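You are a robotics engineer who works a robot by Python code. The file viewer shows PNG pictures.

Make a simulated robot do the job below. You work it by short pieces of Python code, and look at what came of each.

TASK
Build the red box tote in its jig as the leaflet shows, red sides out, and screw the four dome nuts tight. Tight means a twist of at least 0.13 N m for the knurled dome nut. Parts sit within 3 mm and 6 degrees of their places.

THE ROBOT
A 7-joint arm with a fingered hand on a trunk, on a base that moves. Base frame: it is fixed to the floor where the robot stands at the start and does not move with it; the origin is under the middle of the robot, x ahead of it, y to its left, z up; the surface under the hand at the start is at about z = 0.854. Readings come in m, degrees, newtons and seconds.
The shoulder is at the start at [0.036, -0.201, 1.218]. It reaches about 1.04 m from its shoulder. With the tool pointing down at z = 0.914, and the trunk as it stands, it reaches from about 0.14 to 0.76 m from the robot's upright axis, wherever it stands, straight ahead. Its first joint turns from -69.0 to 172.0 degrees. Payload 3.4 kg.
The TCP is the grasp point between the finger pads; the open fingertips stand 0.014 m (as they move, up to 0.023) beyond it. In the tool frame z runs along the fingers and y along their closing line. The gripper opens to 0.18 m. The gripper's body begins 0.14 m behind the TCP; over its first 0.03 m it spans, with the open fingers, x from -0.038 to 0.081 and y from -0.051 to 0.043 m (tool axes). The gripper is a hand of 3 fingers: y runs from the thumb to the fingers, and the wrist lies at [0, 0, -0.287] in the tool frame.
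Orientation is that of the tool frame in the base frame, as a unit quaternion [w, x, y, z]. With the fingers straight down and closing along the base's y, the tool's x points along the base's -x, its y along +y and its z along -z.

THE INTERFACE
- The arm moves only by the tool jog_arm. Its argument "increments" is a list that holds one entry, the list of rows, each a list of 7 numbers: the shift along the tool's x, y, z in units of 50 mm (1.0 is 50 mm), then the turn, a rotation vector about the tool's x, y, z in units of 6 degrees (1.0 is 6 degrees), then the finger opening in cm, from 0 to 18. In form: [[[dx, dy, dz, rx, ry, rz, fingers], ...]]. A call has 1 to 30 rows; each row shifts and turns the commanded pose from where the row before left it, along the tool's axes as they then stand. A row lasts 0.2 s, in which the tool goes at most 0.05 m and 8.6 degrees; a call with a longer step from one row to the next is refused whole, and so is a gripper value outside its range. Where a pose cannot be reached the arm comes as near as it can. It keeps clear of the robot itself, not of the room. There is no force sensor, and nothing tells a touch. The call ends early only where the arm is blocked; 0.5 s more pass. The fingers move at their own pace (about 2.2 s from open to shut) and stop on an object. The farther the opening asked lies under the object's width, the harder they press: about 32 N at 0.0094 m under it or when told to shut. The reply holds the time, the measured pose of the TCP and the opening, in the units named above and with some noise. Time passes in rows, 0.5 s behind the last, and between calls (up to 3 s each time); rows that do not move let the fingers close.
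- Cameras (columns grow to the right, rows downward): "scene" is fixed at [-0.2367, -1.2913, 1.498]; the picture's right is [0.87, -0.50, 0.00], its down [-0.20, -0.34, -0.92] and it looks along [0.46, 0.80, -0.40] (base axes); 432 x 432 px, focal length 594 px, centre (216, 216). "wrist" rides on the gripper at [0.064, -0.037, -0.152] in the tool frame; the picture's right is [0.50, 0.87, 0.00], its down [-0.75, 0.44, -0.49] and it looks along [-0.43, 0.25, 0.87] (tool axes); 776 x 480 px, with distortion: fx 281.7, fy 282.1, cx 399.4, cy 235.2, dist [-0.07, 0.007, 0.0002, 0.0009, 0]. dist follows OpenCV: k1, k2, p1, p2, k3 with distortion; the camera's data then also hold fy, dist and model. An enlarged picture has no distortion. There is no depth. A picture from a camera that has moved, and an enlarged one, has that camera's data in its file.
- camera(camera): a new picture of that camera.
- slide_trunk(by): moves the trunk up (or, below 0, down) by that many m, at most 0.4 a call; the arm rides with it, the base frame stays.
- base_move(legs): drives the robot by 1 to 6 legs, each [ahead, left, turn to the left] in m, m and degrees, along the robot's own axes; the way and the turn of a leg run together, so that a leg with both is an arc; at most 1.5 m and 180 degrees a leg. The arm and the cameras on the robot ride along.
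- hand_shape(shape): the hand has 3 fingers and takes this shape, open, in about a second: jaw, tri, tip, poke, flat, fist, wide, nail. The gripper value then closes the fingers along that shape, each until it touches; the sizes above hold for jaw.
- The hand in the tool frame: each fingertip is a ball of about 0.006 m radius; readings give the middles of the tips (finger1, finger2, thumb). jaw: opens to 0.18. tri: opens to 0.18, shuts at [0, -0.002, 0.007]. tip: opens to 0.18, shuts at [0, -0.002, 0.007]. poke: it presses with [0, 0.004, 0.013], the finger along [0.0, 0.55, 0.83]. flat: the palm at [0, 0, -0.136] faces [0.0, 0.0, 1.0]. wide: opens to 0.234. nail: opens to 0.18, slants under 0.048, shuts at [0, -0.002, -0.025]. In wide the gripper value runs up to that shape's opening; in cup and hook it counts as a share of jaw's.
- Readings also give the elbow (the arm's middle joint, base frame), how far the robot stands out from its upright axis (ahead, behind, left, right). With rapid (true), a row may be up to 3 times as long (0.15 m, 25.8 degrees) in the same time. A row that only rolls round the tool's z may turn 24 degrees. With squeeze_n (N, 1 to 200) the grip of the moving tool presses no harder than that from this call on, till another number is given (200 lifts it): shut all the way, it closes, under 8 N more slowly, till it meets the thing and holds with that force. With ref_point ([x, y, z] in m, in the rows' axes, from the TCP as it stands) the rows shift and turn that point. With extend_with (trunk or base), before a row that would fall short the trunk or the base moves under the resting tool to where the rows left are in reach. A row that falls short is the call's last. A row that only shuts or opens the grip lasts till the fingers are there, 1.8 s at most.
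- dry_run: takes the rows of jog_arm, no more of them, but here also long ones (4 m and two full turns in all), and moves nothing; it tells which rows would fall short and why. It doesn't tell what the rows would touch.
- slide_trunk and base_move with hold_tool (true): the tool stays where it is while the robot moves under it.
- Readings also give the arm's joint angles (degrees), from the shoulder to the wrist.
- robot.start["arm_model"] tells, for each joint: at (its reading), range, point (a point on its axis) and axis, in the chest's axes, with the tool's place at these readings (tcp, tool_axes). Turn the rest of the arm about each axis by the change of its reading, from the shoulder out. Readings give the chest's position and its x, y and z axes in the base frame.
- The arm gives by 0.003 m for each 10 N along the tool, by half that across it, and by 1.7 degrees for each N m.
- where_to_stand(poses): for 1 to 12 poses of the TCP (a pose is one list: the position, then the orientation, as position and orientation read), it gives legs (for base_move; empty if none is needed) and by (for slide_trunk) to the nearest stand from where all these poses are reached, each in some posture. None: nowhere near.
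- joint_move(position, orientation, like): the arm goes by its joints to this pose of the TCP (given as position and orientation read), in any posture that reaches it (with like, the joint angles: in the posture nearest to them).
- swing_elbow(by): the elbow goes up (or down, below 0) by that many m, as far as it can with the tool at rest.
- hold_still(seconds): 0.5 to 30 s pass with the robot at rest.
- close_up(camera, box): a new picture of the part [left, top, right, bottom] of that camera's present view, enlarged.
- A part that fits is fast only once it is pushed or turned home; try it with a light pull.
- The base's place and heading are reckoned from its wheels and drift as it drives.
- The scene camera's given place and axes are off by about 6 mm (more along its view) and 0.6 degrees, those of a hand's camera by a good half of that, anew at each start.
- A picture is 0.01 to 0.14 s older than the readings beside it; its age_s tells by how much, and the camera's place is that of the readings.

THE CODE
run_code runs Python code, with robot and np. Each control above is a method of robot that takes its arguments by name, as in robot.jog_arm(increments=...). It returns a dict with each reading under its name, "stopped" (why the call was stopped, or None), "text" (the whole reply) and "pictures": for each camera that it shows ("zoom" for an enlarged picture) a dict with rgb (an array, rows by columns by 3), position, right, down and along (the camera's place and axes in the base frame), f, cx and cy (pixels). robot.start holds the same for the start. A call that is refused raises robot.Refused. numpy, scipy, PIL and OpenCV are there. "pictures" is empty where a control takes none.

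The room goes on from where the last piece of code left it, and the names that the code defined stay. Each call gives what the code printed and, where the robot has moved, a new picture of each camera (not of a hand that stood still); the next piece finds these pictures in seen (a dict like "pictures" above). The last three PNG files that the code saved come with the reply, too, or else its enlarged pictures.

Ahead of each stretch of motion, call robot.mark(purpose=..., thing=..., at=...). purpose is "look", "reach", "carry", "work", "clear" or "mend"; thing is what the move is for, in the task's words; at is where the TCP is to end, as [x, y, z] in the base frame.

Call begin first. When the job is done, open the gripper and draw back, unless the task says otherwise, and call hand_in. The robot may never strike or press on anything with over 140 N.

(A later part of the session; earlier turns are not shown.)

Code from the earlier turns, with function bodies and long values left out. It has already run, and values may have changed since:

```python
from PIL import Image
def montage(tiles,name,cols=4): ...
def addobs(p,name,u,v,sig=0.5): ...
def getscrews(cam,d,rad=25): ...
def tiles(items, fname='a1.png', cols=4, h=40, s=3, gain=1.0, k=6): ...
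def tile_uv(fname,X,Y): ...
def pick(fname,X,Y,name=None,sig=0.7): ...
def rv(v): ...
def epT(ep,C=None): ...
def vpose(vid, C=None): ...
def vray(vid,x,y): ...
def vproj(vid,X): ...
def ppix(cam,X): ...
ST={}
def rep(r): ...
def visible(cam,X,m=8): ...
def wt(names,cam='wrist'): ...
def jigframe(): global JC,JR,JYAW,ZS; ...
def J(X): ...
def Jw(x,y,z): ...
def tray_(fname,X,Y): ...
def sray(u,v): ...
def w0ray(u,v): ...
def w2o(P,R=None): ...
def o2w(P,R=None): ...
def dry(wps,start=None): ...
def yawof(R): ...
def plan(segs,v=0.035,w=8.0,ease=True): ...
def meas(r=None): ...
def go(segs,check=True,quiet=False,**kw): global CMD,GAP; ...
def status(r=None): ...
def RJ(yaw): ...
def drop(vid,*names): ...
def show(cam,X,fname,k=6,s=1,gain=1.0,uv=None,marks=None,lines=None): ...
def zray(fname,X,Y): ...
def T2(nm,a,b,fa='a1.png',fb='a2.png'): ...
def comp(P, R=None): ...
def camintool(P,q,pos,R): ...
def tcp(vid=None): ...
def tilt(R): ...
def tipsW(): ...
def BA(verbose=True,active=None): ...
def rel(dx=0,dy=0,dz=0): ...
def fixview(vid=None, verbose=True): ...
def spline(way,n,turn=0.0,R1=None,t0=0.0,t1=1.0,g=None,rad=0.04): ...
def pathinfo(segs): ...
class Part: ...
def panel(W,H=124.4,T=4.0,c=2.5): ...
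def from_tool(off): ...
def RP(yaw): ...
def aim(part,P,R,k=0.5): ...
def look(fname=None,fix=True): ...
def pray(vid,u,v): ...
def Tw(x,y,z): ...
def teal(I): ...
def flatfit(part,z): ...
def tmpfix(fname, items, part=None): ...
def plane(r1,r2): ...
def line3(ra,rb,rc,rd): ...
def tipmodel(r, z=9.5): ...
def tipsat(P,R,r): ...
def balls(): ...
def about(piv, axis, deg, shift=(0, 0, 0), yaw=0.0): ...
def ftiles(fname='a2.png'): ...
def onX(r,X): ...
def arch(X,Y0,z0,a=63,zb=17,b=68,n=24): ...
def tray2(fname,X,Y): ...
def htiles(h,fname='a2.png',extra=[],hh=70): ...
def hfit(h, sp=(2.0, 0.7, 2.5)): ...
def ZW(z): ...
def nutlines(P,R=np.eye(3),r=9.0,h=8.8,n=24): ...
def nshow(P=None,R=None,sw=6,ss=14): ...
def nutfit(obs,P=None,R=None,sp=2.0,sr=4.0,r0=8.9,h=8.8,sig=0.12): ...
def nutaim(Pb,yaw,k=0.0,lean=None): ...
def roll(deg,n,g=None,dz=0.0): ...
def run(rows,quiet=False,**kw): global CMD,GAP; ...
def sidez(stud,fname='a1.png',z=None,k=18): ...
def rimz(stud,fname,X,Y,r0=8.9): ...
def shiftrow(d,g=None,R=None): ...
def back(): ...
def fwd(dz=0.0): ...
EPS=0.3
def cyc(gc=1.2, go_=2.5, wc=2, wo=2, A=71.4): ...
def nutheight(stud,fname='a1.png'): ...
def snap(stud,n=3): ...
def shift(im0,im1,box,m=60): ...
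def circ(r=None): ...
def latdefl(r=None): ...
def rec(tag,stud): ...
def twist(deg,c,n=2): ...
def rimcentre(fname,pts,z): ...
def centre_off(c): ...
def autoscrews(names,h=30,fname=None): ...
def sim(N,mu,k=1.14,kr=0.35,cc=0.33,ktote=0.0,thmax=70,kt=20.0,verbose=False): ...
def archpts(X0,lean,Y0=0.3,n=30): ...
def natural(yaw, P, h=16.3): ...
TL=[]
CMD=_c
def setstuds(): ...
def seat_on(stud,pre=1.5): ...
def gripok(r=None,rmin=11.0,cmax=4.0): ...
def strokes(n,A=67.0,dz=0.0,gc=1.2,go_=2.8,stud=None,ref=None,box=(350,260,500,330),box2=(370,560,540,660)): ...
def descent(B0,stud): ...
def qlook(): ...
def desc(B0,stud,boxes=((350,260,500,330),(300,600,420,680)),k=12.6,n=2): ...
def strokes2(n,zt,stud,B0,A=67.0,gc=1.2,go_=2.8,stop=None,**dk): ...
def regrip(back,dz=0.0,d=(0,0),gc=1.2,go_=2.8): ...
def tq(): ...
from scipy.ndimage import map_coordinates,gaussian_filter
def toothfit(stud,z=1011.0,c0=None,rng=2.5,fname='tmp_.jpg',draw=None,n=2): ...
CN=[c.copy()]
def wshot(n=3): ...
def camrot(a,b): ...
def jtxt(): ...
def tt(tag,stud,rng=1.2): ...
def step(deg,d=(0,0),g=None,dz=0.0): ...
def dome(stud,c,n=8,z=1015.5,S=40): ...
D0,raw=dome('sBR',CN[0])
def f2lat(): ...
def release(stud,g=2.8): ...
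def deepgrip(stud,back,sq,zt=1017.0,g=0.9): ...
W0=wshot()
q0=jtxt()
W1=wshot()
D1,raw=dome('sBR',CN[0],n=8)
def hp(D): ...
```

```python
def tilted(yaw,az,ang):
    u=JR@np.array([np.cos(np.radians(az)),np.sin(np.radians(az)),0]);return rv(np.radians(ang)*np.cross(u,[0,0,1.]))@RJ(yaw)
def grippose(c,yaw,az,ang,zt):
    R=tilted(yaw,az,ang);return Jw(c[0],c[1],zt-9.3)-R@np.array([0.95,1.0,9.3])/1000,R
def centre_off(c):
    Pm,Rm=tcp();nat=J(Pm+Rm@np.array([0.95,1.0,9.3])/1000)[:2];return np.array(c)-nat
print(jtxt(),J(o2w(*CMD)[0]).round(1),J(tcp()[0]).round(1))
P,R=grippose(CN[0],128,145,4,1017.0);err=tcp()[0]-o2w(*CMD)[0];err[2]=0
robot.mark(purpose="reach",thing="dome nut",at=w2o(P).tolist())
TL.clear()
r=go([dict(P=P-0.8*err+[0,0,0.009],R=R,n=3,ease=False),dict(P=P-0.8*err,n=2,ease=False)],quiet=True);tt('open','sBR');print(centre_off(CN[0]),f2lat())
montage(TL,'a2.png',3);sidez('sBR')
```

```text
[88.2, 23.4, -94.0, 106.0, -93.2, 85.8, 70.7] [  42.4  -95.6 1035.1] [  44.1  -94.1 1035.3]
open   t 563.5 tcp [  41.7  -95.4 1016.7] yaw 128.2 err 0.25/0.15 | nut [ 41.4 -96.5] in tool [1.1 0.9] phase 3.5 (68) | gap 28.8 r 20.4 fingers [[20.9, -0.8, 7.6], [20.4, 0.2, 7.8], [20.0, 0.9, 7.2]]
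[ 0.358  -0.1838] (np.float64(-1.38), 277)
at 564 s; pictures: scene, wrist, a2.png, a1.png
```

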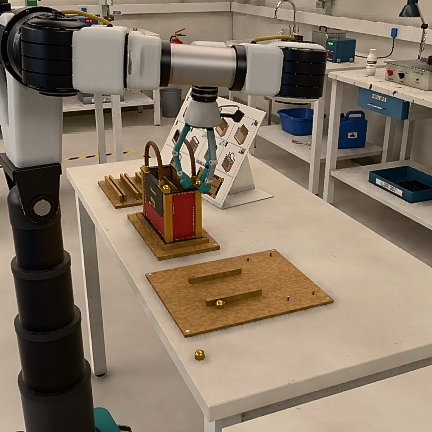

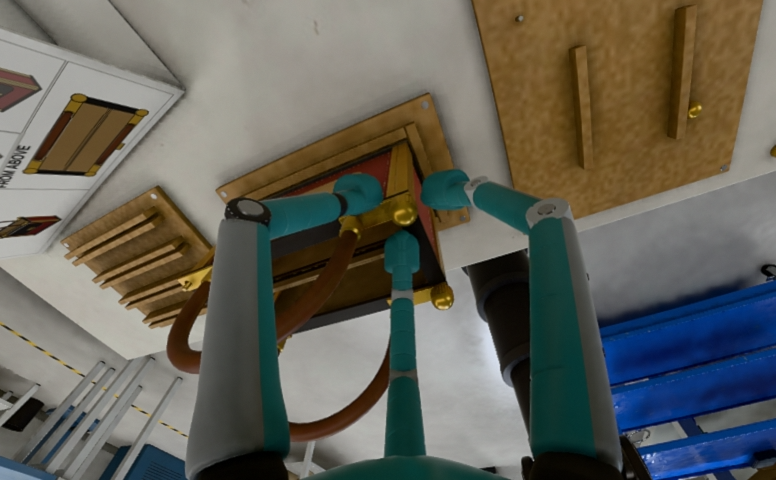

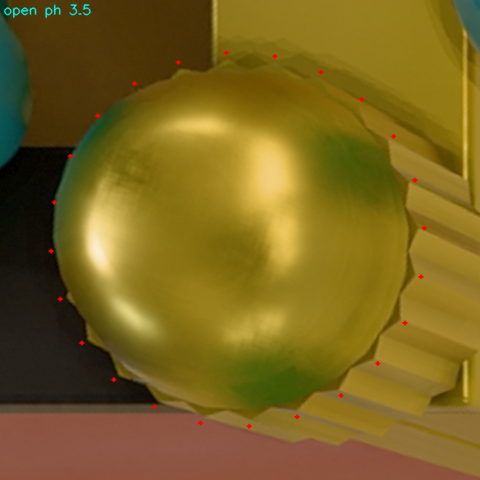

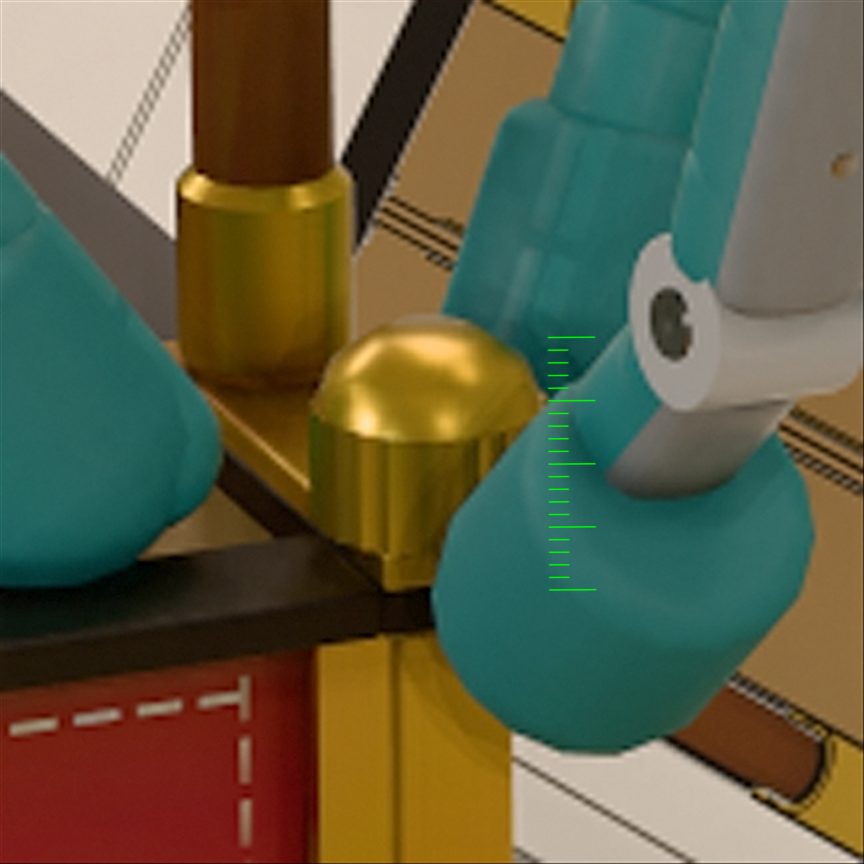

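```python
robot.mark(purpose="work",thing="dome nut",at=[float(v) for v in CMD[0]])
d=centre_off(CN[0])
run(step(EPS,0.7*d,g=2.1,dz=-0.9)+roll(EPS*3,3,0.9),quiet=True,squeeze_n=7.5);tt('7.5','sBR');print(f2lat(),centre_off(CN[0]));sidez('sBR','a3.png')
def wind(deg=30,sx=-2.4,down=0.8,g=0.9,n=2):
    return [[0,0,down/50,0,0,EPS/6,g]]+[[sx/50/n,0,0,0,0,deg/6/n,g] for _ in range(n)]
if circ()[1]>11.5 and np.linalg.norm(centre_off(CN[0]))<1.3:
    r=run(wind(),quiet=True,squeeze_n=22);tt('wound','sBR',rng=2.0);print(f2lat(),jtxt())
montage(TL,'a2.png',3);sidez('sBR')
```

```text
7.5    t 564.9 tcp [  42.9  -95.9 1016.2] yaw 126.8 err 0.03/0.02 | nut [ 41.6 -96.6] in tool [0.2 1.4] phase 3.4 (63) | gap 17.7 r 14.7 fingers [[16.2, 0.2, 8.3], [13.8, -0.3, 6.7], [14.0, -0.3, 7.3]]
(np.float64(-1.2), 284) [-0.586   0.1755]
wound  t 566.4 tcp [  42.1  -93.4 1015.8] yaw 96.7 err 0.23/0.24 | nut [ 41.5 -97.3] in tool [3.9 0.9] phase 4.0 (22) | gap 12.8 r 9.9 fingers [[7.4, -9.8, 5.1], [6.9, -6.9, 4.4], [7.0, -0.4, 4.2]]
(np.float64(-5.88), 258) [84.7, 25.0, -93.3, 104.7, -93.2, 83.8, 80.2]
at 566 s; pictures: scene, wrist, a3.png, a2.png, a1.png
```

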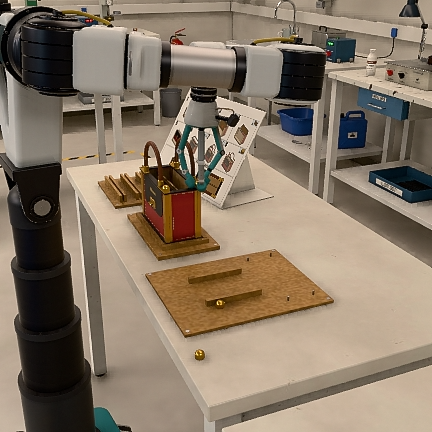

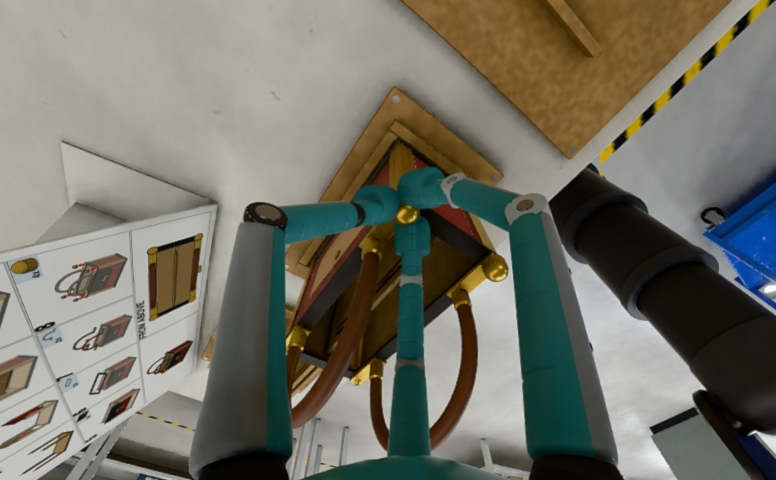

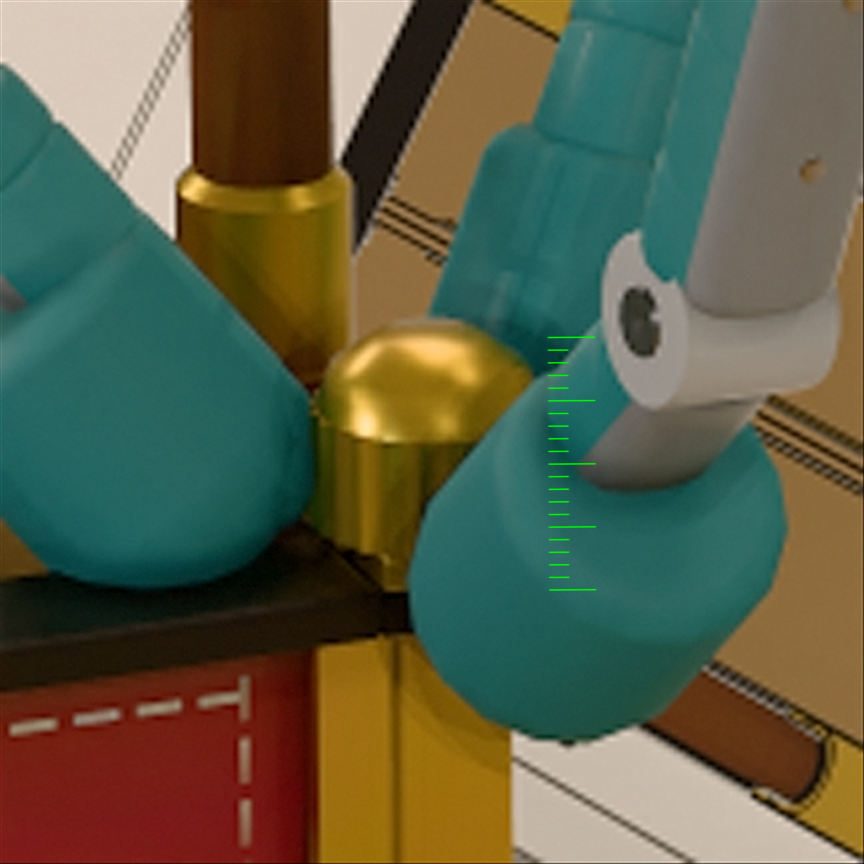

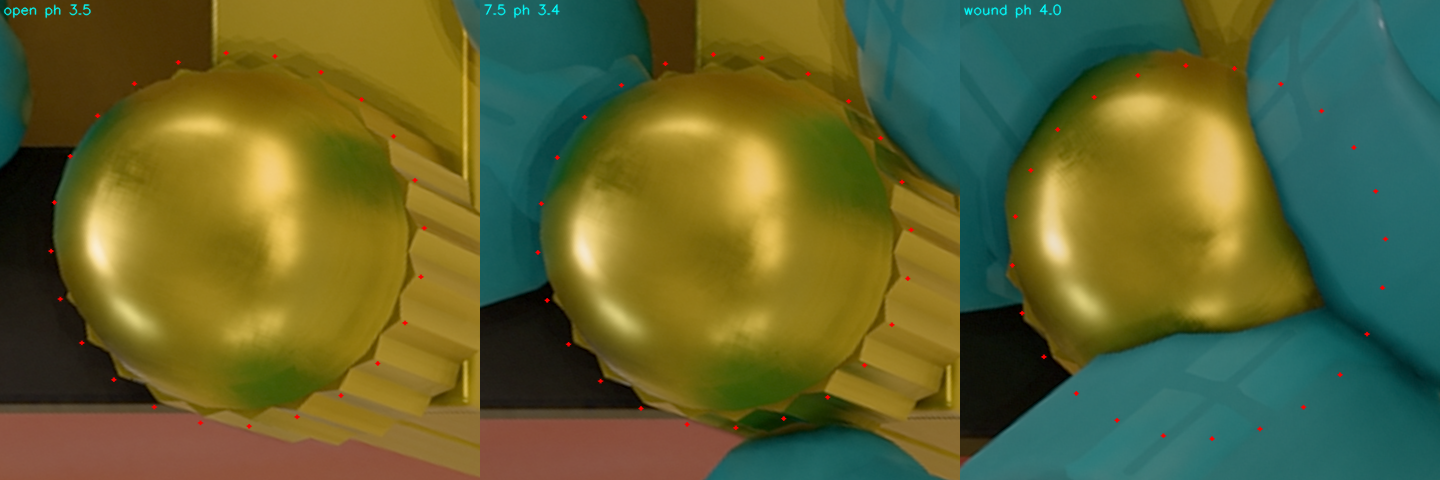

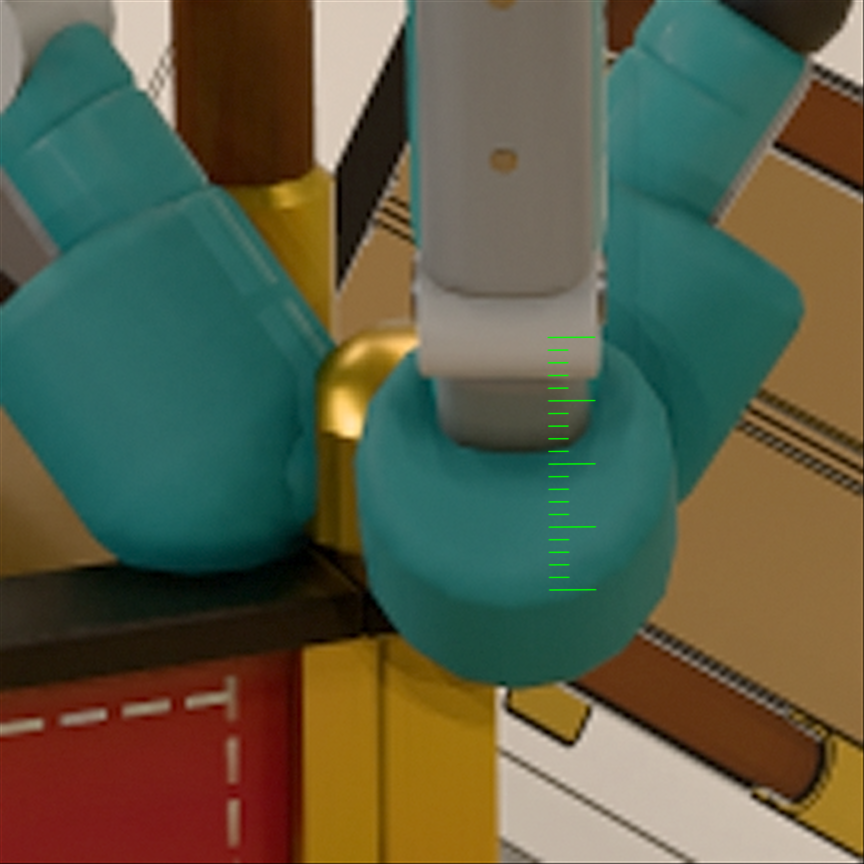

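```python
CN[0]=np.array([41.0,-96.0]);x=release('sBR',2.9);tt('open','sBR',rng=2);print(f2lat());montage(TL[-3:],'a2.png',3);sidez('sBR')
```

```text
spring-back deg [-0.153 -0.196 -0.045] shift [0.626 0.158 1.838] => N m -0.026, with the arm swing taken out -0.051
[84.7, 25.0, -93.3, 104.7, -93.2, 83.8, 80.2]
[84.5, 25.2, -93.3, 104.9, -93.3, 83.6, 80.2]
open   t 567.9 tcp [  41.1  -93.8 1014.8] yaw 96.7 err 0.27/0.23 | nut [ 39.9 -96.3] in tool [2.5 1.3] phase 13.8 (65) | gap 30.3 r 20.6 fingers [[20.6, -0.5, 6.6], [21.3, -0.3, 7.5], [19.8, -0.2, 6.7]]
open   t 567.9 tcp [  41.1  -93.8 1014.8] yaw 96.7 err 0.27/0.23 | nut [ 39.9 -96.3] in tool [2.5 1.3] phase 13.9 (65) | gap 30.3 r 20.6 fingers [[20.6, -0.5, 6.6], [21.3, -0.3, 7.5], [19.8, -0.2, 6.7]]
(np.float64(-1.59), 274)
at 568 s; pictures: scene, wrist, a2.png, a1.png
```

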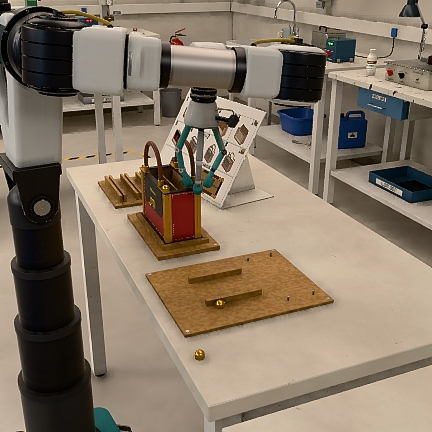

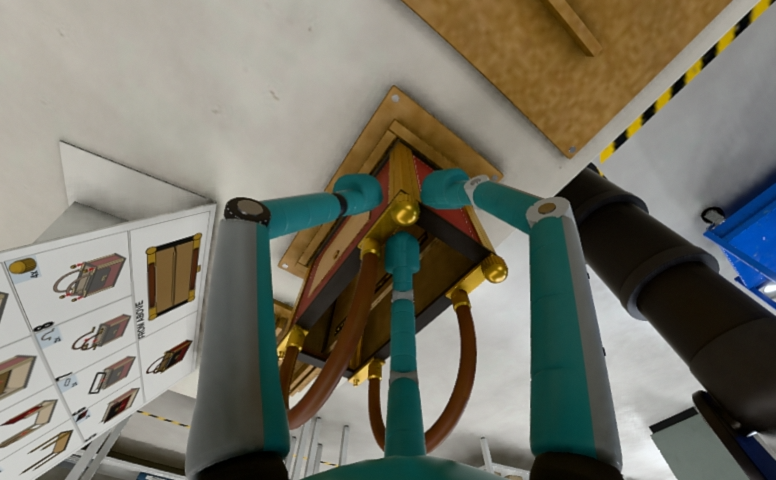

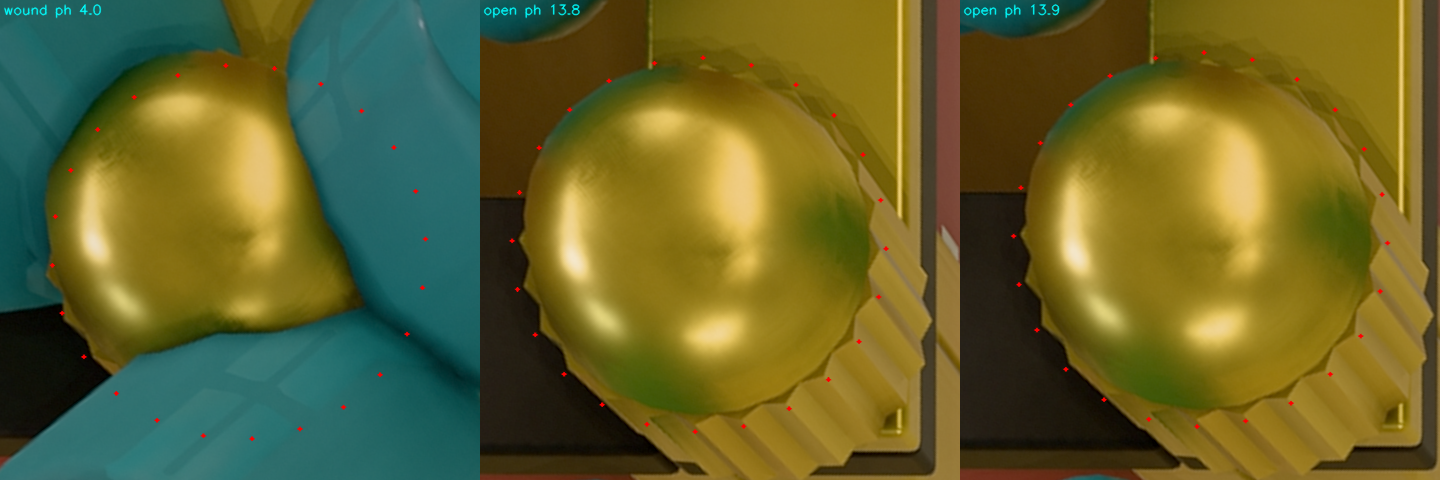

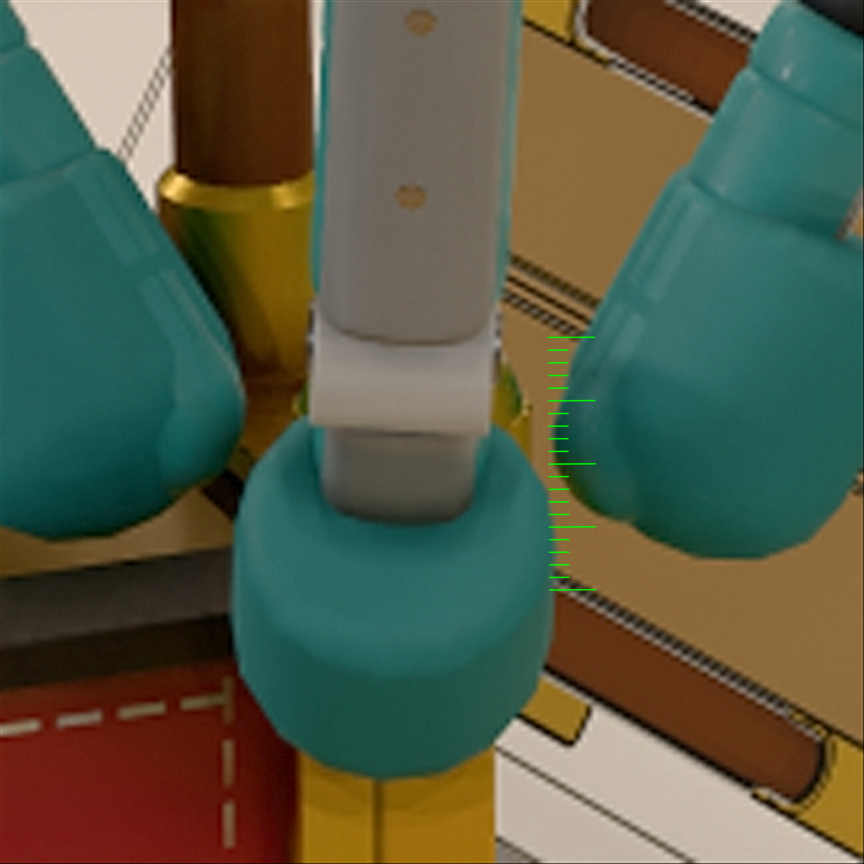

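```python
D2,raw=dome('sBR',CN[0],n=10)
def hp2(D):
    L=np.log(np.maximum(D,0).sum(2)+20);h=gaussian_filter(L,1.5)-gaussian_filter(L,6);return np.clip(128+h*6000,0,255).astype(np.uint8)
Image.fromarray(np.hstack([hp2(D)[60:680,80:700] for D in (D0,D1,D2)])).save('a1.png')
def polar(D):
    h=hp2(D).astype(np.float32)-128;a=np.radians(np.arange(0,360,0.25));r=np.arange(40,330,1.0)
    return map_coordinates(h,[360-r[:,None]*np.sin(a),360+r[:,None]*np.cos(a)],order=1)
def brush(D):
    L=np.log(np.maximum(D,0).sum(2)+20);h=(gaussian_filter(L,1.0)-gaussian_filter(L,5))[260:460,290:490];w=np.hanning(200);F=np.abs(np.fft.fftshift(np.fft.fft2(np.clip(h,-.01,.01)*np.outer(w,w),(800,800))))**2
    a=np.radians(np.arange(0,180,1.0));r=np.arange(35,130);s=map_coordinates(F,[400-r[:,None]*np.sin(a),400+r[:,None]*np.cos(a)],order=1).sum(0);s=gaussian_filter(s,1.5,mode='wrap');return (s.argmax()+90)%180,(s.max()/np.median(s)).round(1)
print([brush(D) for D in (D0,D1,D2)])
```

```text
[(np.int64(48), np.float64(7.8)), (np.int64(47), np.float64(5.3)), (np.int64(39), np.float64(4.6))]
at 568 s; pictures: a1.png
```

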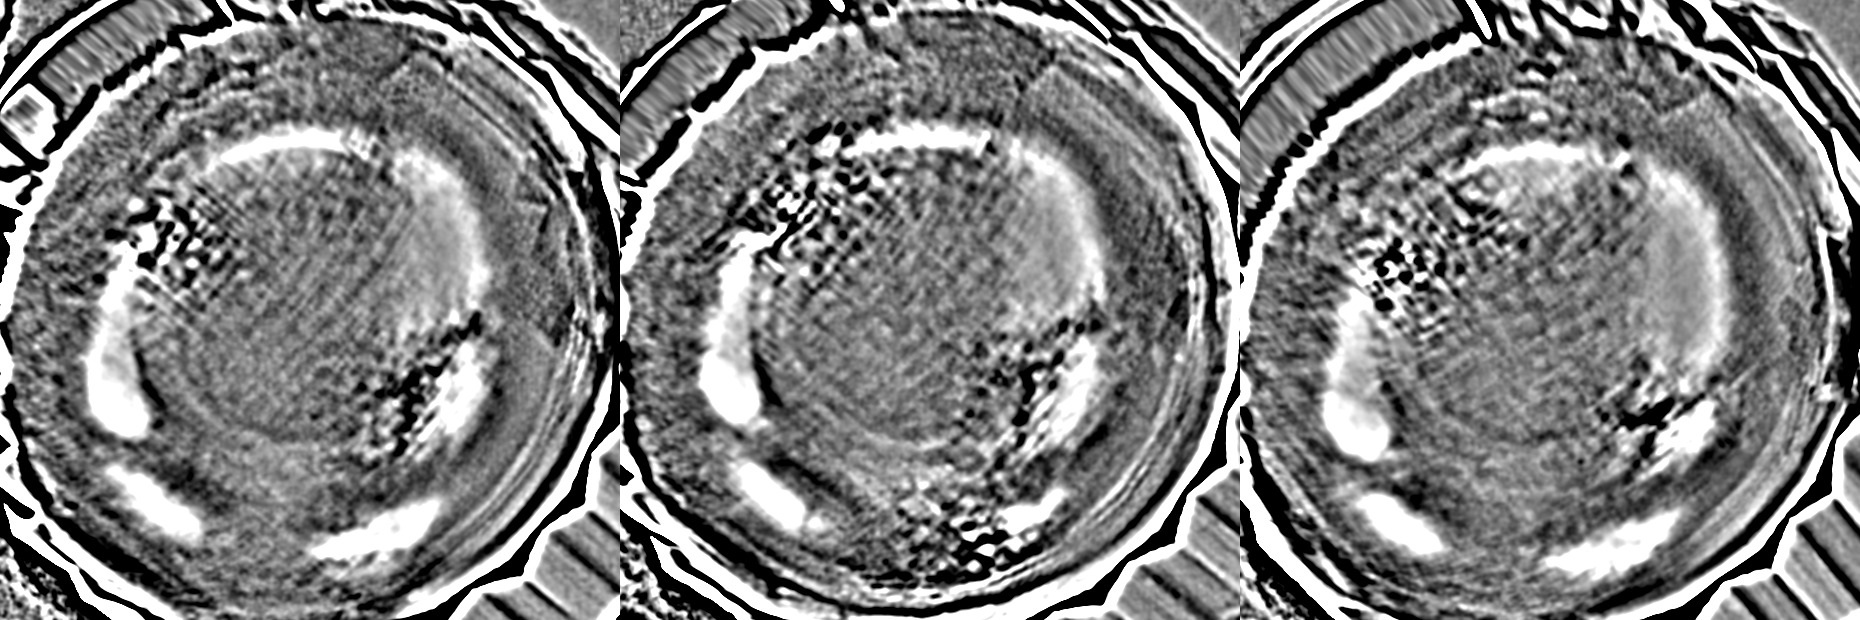

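```python
def errnow():
    e=tcp()[0]-o2w(*CMD)[0];return e
TL.clear()
P,R=grippose(CN[0],147,100,4,1017.8);e=errnow();print((e@JR*1000).round(1))
Pc,Rc=o2w(*CMD)
r=go([dict(P=Pc+[0,0,0.003],R=tilted(110,130,4),n=1,ease=False),dict(P=P-0.7*e,R=R,n=2,ease=False)],quiet=True,rapid=True);tt('open','sBR');d=centre_off(CN[0]);print(d,f2lat())
z=J(tcp()[0])[2]
run(step(EPS,0.7*d,g=2.1,dz=np.clip(1017.8-z,-1,1)*0.7)+roll(EPS*4,4,1.2),quiet=True,squeeze_n=7);tt('7','sBR');print(f2lat(),centre_off(CN[0]));sidez('sBR','a3.png')
if 12<circ()[1]<14.3 and np.linalg.norm(centre_off(CN[0]))<1.3:
    r=run([[-0.8/50,0,0,0,0,24/6-1e-3,1.2]]*2,quiet=True);tt('+48','sBR',rng=2.5);print(f2lat(),jtxt())
montage(TL,'a2.png',3);sidez('sBR')
```

```text
[ 1.2  1.  -0.7]
open   t 569.1 tcp [  40.7  -95.  1017.7] yaw 147.3 err 0.22/0.26 | nut [ 40.  -96.7] in tool [0.6 2.1] phase 13.3 (69) | gap 30.4 r 20.6 fingers [[20.6, -0.5, 6.6], [21.3, -0.3, 7.5], [19.8, -0.2, 6.7]]
[-0.8453 -0.9916] (np.float64(-1.48), 274)
7      t 570.7 tcp [  39.7  -96.2 1017.7] yaw 146.0 err 0.41/0.39 | nut [ 40.4 -96.5] in tool [1.  0.2] phase 13.3 (47) | gap 19.7 r 13.0 fingers [[13.8, -0.1, 7.5], [11.4, -0.5, 5.8], [13.8, 0.7, 5.7]]
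(np.float64(-1.31), 285) [0.5822 0.4485]
+48    t 571.7 tcp [  38.8  -95.6 1017.9] yaw 97.8 err 0.25/0.12 | nut [ 40.  -96.3] in tool [ 1.3 -1.1] phase 13.5 (39) | gap 19.8 r 13.1 fingers [[14.4, -1.0, 7.1], [9.9, -2.6, 5.6], [14.3, 0.2, 6.0]]
(np.float64(-3.75), 287) [84.6, 26.4, -93.1, 108.1, -95.8, 82.4, 81.4]
at 572 s; pictures: scene, wrist, a3.png, a2.png, a1.png
```

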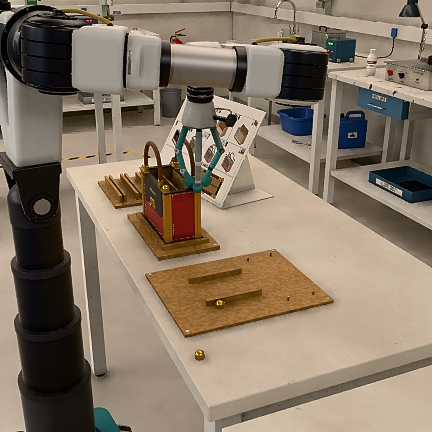

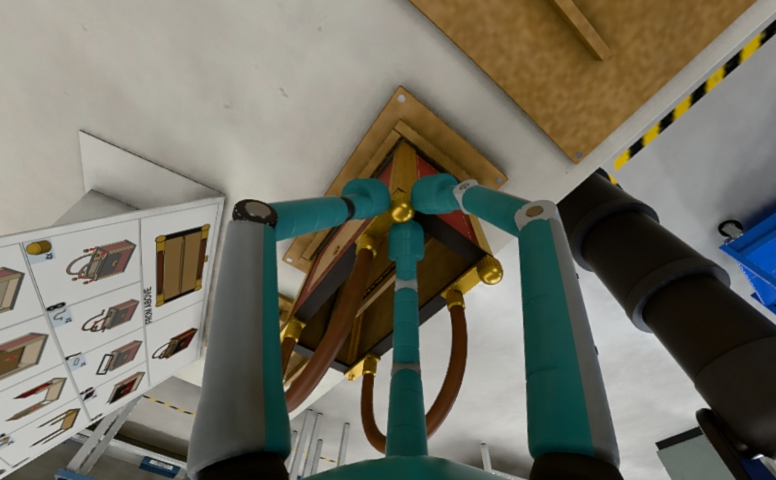

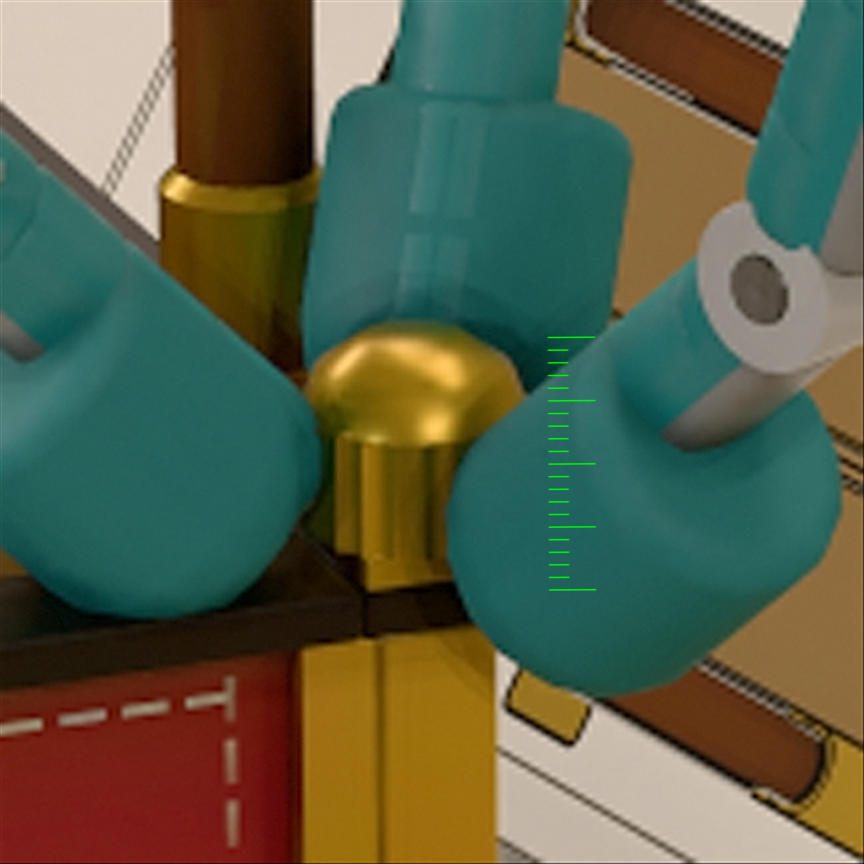

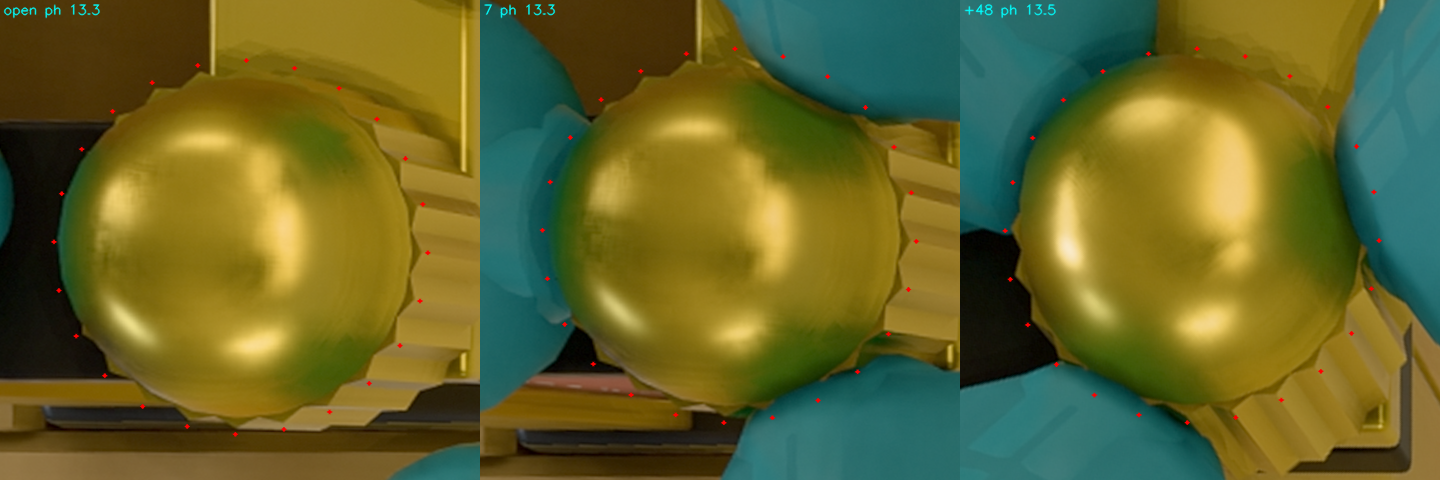

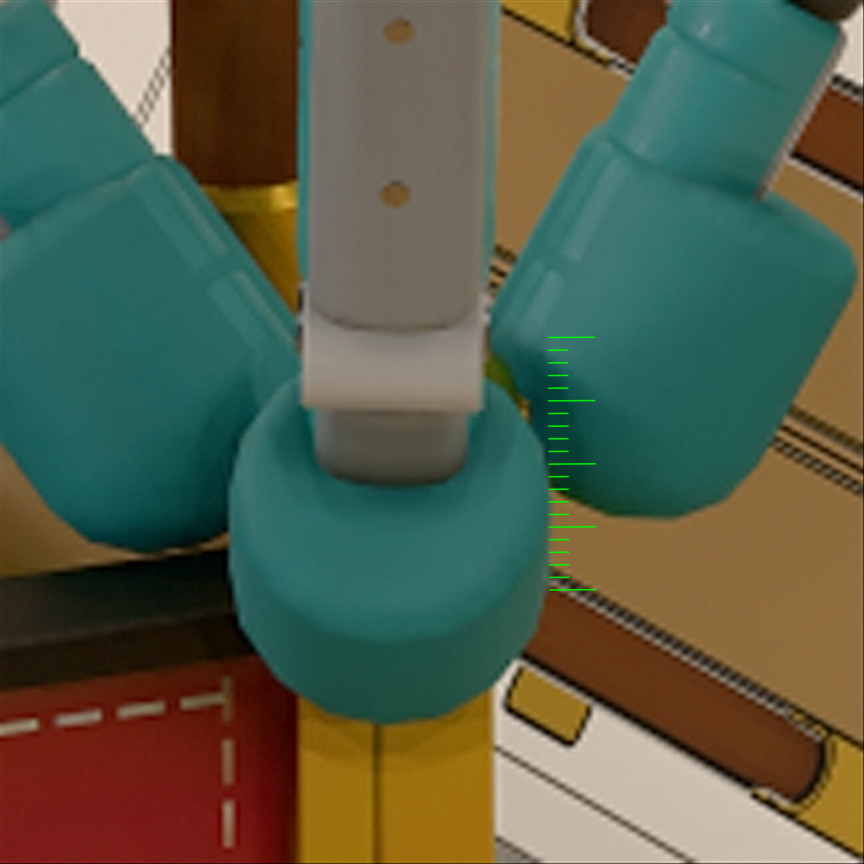

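```python
x=release('sBR',2.9);print(f2lat());montage(TL[-2:],'a2.png',2)
am=robot.start['arm_model'];print(am)
```

```text
spring-back deg [-0.02  -0.059 -0.045] shift [-0.88  -0.208 -0.262] => N m -0.026, with the arm swing taken out 0.022
[84.6, 26.4, -93.1, 108.1, -95.8, 82.4, 81.4]
[84.5, 26.4, -93.0, 108.0, -95.8, 82.3, 81.3]
open   t 573.0 tcp [  38.6  -94.3 1017.9] yaw 97.8 err 0.30/0.28 | nut [ 39.9 -94.9] in tool [ 1.3 -1.2] phase 13.1 (68) | gap 28.9 r 19.9 fingers [[20.0, -0.5, 6.7], [19.2, -0.4, 7.4], [20.4, -0.5, 7.3]]
(np.float64(-1.98), 276)
{'at': [3.31, 117.88, 12.17, 118.0, -60.0, 87.21, 120.26], 'range': [[-66.0, 170.0], [-23.0, 147.0], [-147.0, 147.0], [2.0, 144.0], [-164.0, 164.0], [-115.0, 115.0], [-172.0, 172.0]], 'point': [[0.0178, -0.1194, 0.0012], [0.0178, -0.1944, 0.0016], [0.0146, -0.2961, 0.056], [0.038, -0.5303, 0.1908], [0.1501, -0.4968, 0.2072], [0.3257, -0.3182, 0.2033], [0.3287, -0.3188, 0.1484]], 'axis': [[-0.0003, -1.0, 0.0054], [-0.9982, 0.0, -0.0595], [-0.0281, -0.8814, 0.4716], [-0.2617, 0.4618, 0.8475], [0.865, 0.5018, -0.0063], [-0.5017, 0.8643, -0.0359], [0.0546, -0.0098, -0.9985]], 'slides': [False, False, False, False, False, False, False], 'tcp': [0.3414, -0.321, -0.0835], 'tool_axes': [[-0.9985, 0.0012, -0.0546], [0.0017, 1.0, -0.0097], [0.0546, -0.0098, -0.9985]]}
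at 573 s; pictures: scene, wrist, a2.png
```

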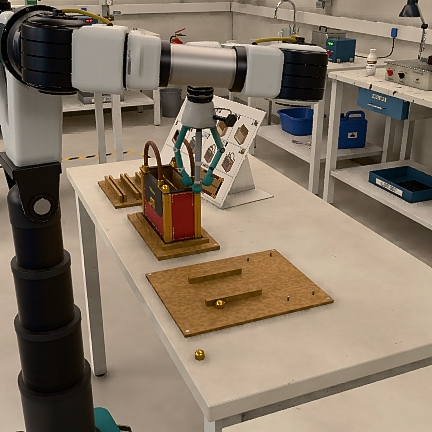

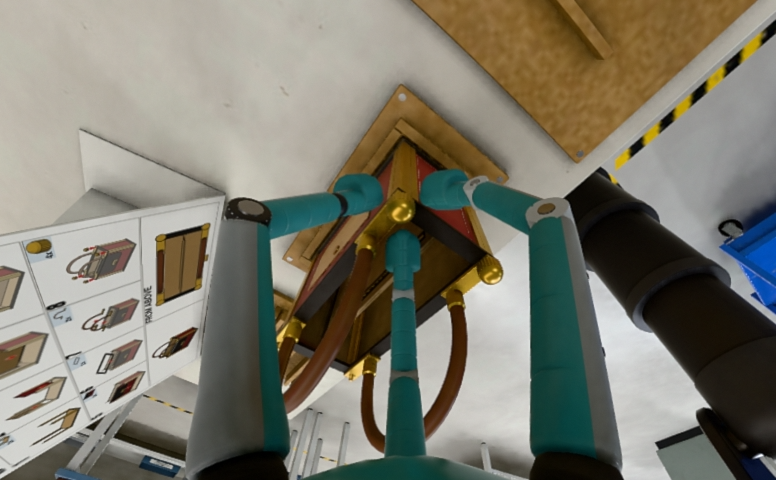

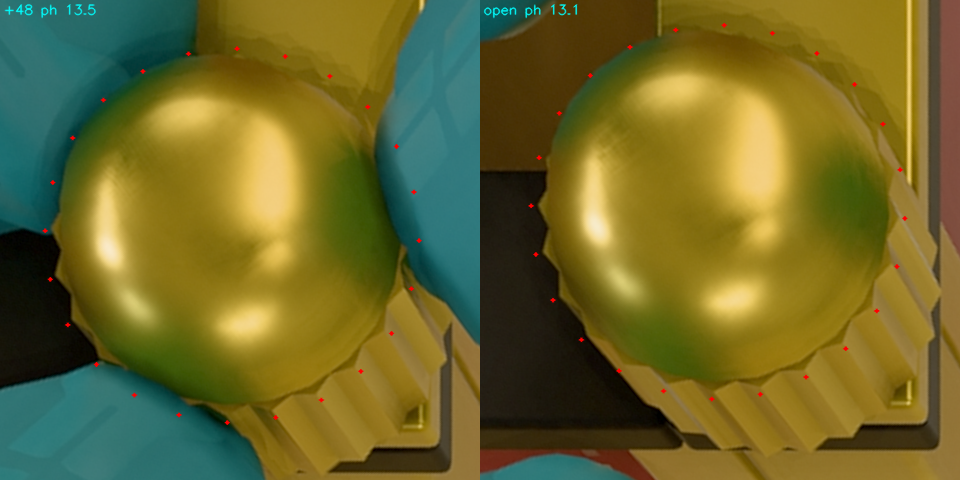

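```python
TL.clear()
P,R=grippose(CN[0],122,148,4,1018.8);e=errnow();print((e@JR*1000).round(1))
r=go([dict(P=P-0.8*e,R=R,n=2,ease=False)],quiet=True,rapid=True);tt('open','sBR');d=centre_off(CN[0]);print(d,f2lat())
z=J(tcp()[0])[2]
run(step(EPS,0.7*d,g=2.1,dz=np.clip(1018.8-z,-1,1)*0.7)+roll(EPS*4,4,1.2),quiet=True,squeeze_n=7);tt('7','sBR');print(f2lat(),centre_off(CN[0]),J(o2w(*CMD)[0]).round(2))
S0=snap('sBR');SN=[S0];ZS=[J(tcp()[0])[2]]
for i in range(2):
    run(step(0,(0,0),dz=-1.8)+step(0,(0,0),dz=-0.01),quiet=True);tt('down','sBR');S1=snap('sBR');SN.append(S1);ZS.append(J(tcp()[0])[2])
    print('cmd',J(o2w(*CMD)[0]).round(2),'tcp drop %.2f'%(ZS[0]-ZS[-1]),[(np.round(shift(S0,S1,b)[0]/12.6,2).tolist(),round(shift(S0,S1,b)[1],2)) for b in [(60,480,260,620),(480,600,740,720),(300,620,420,700),(340,330,460,390)]])
Image.fromarray(np.hstack([(255*(np.clip(s,0,255)/255)**(1/1.3)).astype(np.uint8)[100:800,0:864:1] for s in (SN[0],SN[-1])])).save('a1.png')
```

```text
[ 1.4  1.5 -0.6]
open   t 574.0 tcp [  40.9  -94.3 1018.8] yaw 122.2 err 0.23/0.24 | nut [ 39.9 -95.1] in tool [0.6 1. ] phase 13.2 (70) | gap 30.2 r 20.8 fingers [[20.0, -0.5, 6.7], [20.6, -0.7, 7.7], [21.8, 0.3, 6.8]]
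[-0.1411  0.2069] (np.float64(-1.34), 274)
7      t 575.4 tcp [  40.7  -94.6 1017.9] yaw 120.7 err 0.25/0.24 | nut [ 40.1 -95.5] in tool [0.9 0.7] phase 13.5 (48) | gap 18.6 r 13.6 fingers [[14.9, -0.2, 7.4], [12.7, 0.8, 6.7], [13.0, -0.1, 6.7]]
(np.float64(-0.99), 287) [0.3458 0.0457] [  39.57  -95.01 1019.26]
down   t 576.4 tcp [  40.6  -94.2 1017.5] yaw 120.7 err 0.23/0.24 | nut [ 40.1 -95.5] in tool [1.3 1. ] phase 13.7 (46) | gap 18.5 r 13.1 fingers [[14.9, -0.2, 7.4], [11.8, -0.2, 5.6], [12.4, 0.4, 5.1]]
Traceback (most recent call last):
  File "code150", line 4, in snap
    p=show('scene',PTS[stud],'tmp_.jpg',k=18,s=2,gain=1.3);ims.append(cv2.resize(p['rgb'],None,fx=2,fy=2,interpolation=cv2.INTER_CUBIC).astype(np.float32))
  File "code26", line 8, in show
    u,v=uv or ppix(cam,X);p=zoom(cam,u,v,k);im=p['rgb']
              ~~~~^^^^^^^
  File "code15", line 24, in ppix
    def ppix(cam,X): return n2pix(cam,*vproj(CUR[cam],X))
                            ~~~~~^^^^^^^^^^^^^^^^^^^^^^^^
  File "code13", line 16, in n2pix
    if cam=='scene': return S0['cx']+S0['f']*x,S0['cy']+S0['f']*y
                            ~~^^^^^^
IndexError: only integers, slices (`:`), ellipsis (`...`), numpy.newaxis (`None`) and integer or boolean arrays are valid indices
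at 576 s; pictures: scene, wrist, 3527_zoom.png, 3528_zoom.png, 3529_zoom.png
```

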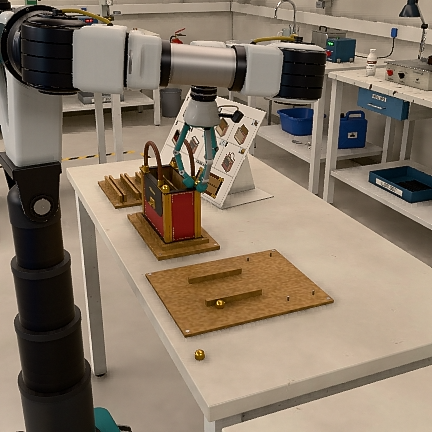

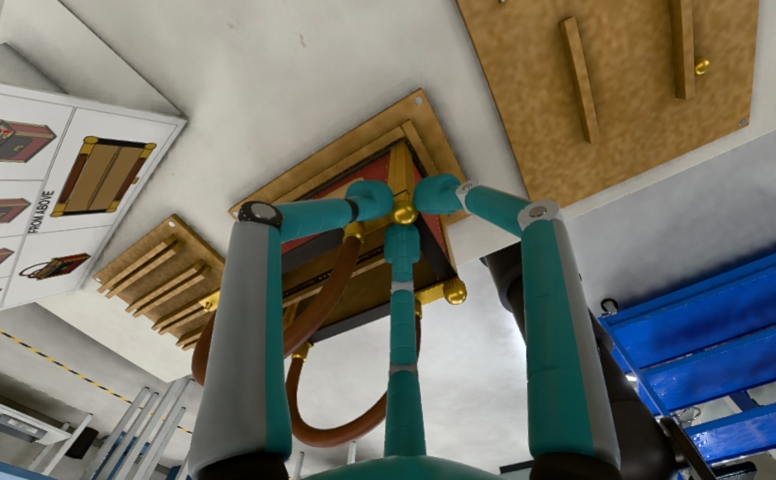

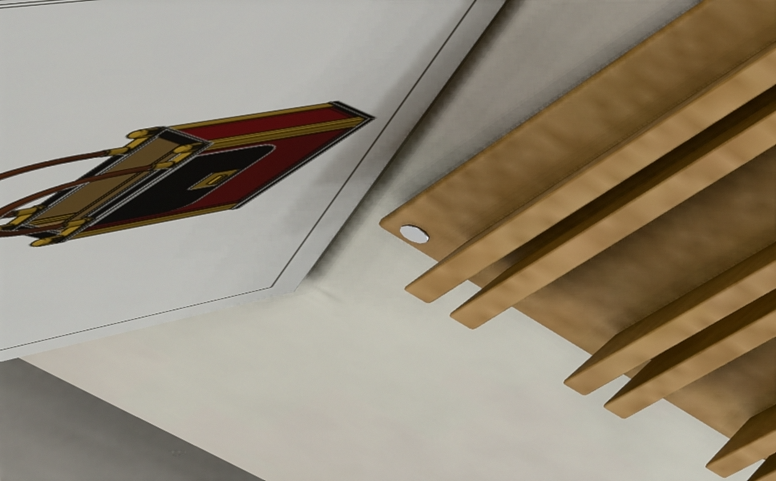

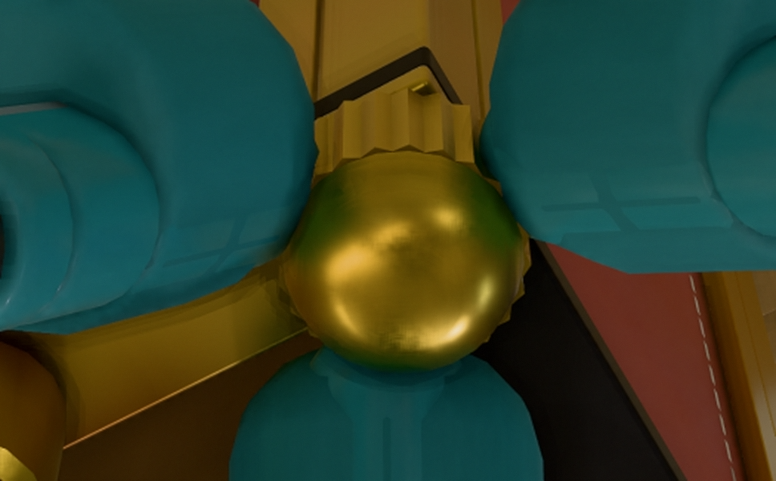

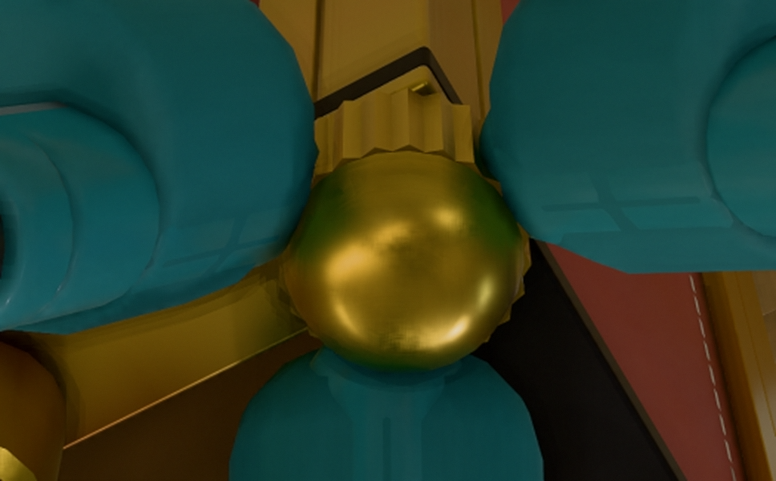

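```python
S0=robot.start['pictures']['scene'];print({k:S0[k] for k in ('f','cx','cy')})
def rep():
    print('cmd',J(o2w(*CMD)[0]).round(2),'tcp drop %.2f'%(ZS[0]-ZS[-1]),[(np.round(shift(SN[0],SN[-1],b)[0]/12.6,2).tolist(),round(shift(SN[0],SN[-1],b)[1],2)) for b in [(60,440,260,600),(420,600,700,720),(250,620,400,700),(330,320,430,390)]])
SN.append(snap('sBR'));ZS.append(J(tcp()[0])[2]);rep()
run(step(0,(0,0),dz=-1.8)+step(0,(0,0),dz=-0.01),quiet=True);tt('down2','sBR');SN.append(snap('sBR'));ZS.append(J(tcp()[0])[2]);rep()
ST['last']=robot.hold_still(seconds=1.0);tt('later','sBR');SN.append(snap('sBR'));ZS.append(J(tcp()[0])[2]);rep()
Image.fromarray(np.hstack([(255*(np.clip(s,0,255)/255)**(1/1.3)).astype(np.uint8)[100:800,0:864:1] for s in (SN[0],SN[-1])])).save('a1.png')
```

```text
{'f': 593.5, 'cx': 216.0, 'cy': 216.0}
cmd [  39.57  -95.01 1017.45] tcp drop 0.44 [([0.14, 0.16], 0.99), ([0.04, 0.09], 0.98), ([-0.08, 0.09], 0.99), ([0.0, -0.01], 1.0)]
down2  t 577.0 tcp [  40.8  -94.3 1016.9] yaw 120.7 err 0.26/0.24 | nut [ 40.1 -95.6] in tool [1.1 1.1] phase 13.5 (47) | gap 18.6 r 13.2 fingers [[15.1, 0.8, 7.8], [11.8, -0.2, 5.6], [12.4, 0.4, 5.1]]
cmd [  39.57  -95.01 1015.64] tcp drop 1.00 [([0.26, 0.31], 0.97), ([0.11, 0.16], 0.9), ([-0.17, 0.18], 0.95), ([0.02, -0.01], 1.0)]
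later  t 578.0 tcp [  40.9  -94.3 1016.9] yaw 120.7 err 0.25/0.24 | nut [ 40.1 -95.6] in tool [1.1 1.2] phase 13.5 (46) | gap 18.6 r 13.0 fingers [[14.8, -0.2, 6.8], [11.8, -0.2, 5.6], [12.4, 0.4, 5.1]]
cmd [  39.57  -95.01 1015.64] tcp drop 1.04 [([0.5, 0.44], 0.96), ([0.69, 0.48], 0.91), ([-0.04, 0.07], 0.99), ([0.01, -0.01], 0.99)]
at 578 s; pictures: scene, wrist, a1.png
```

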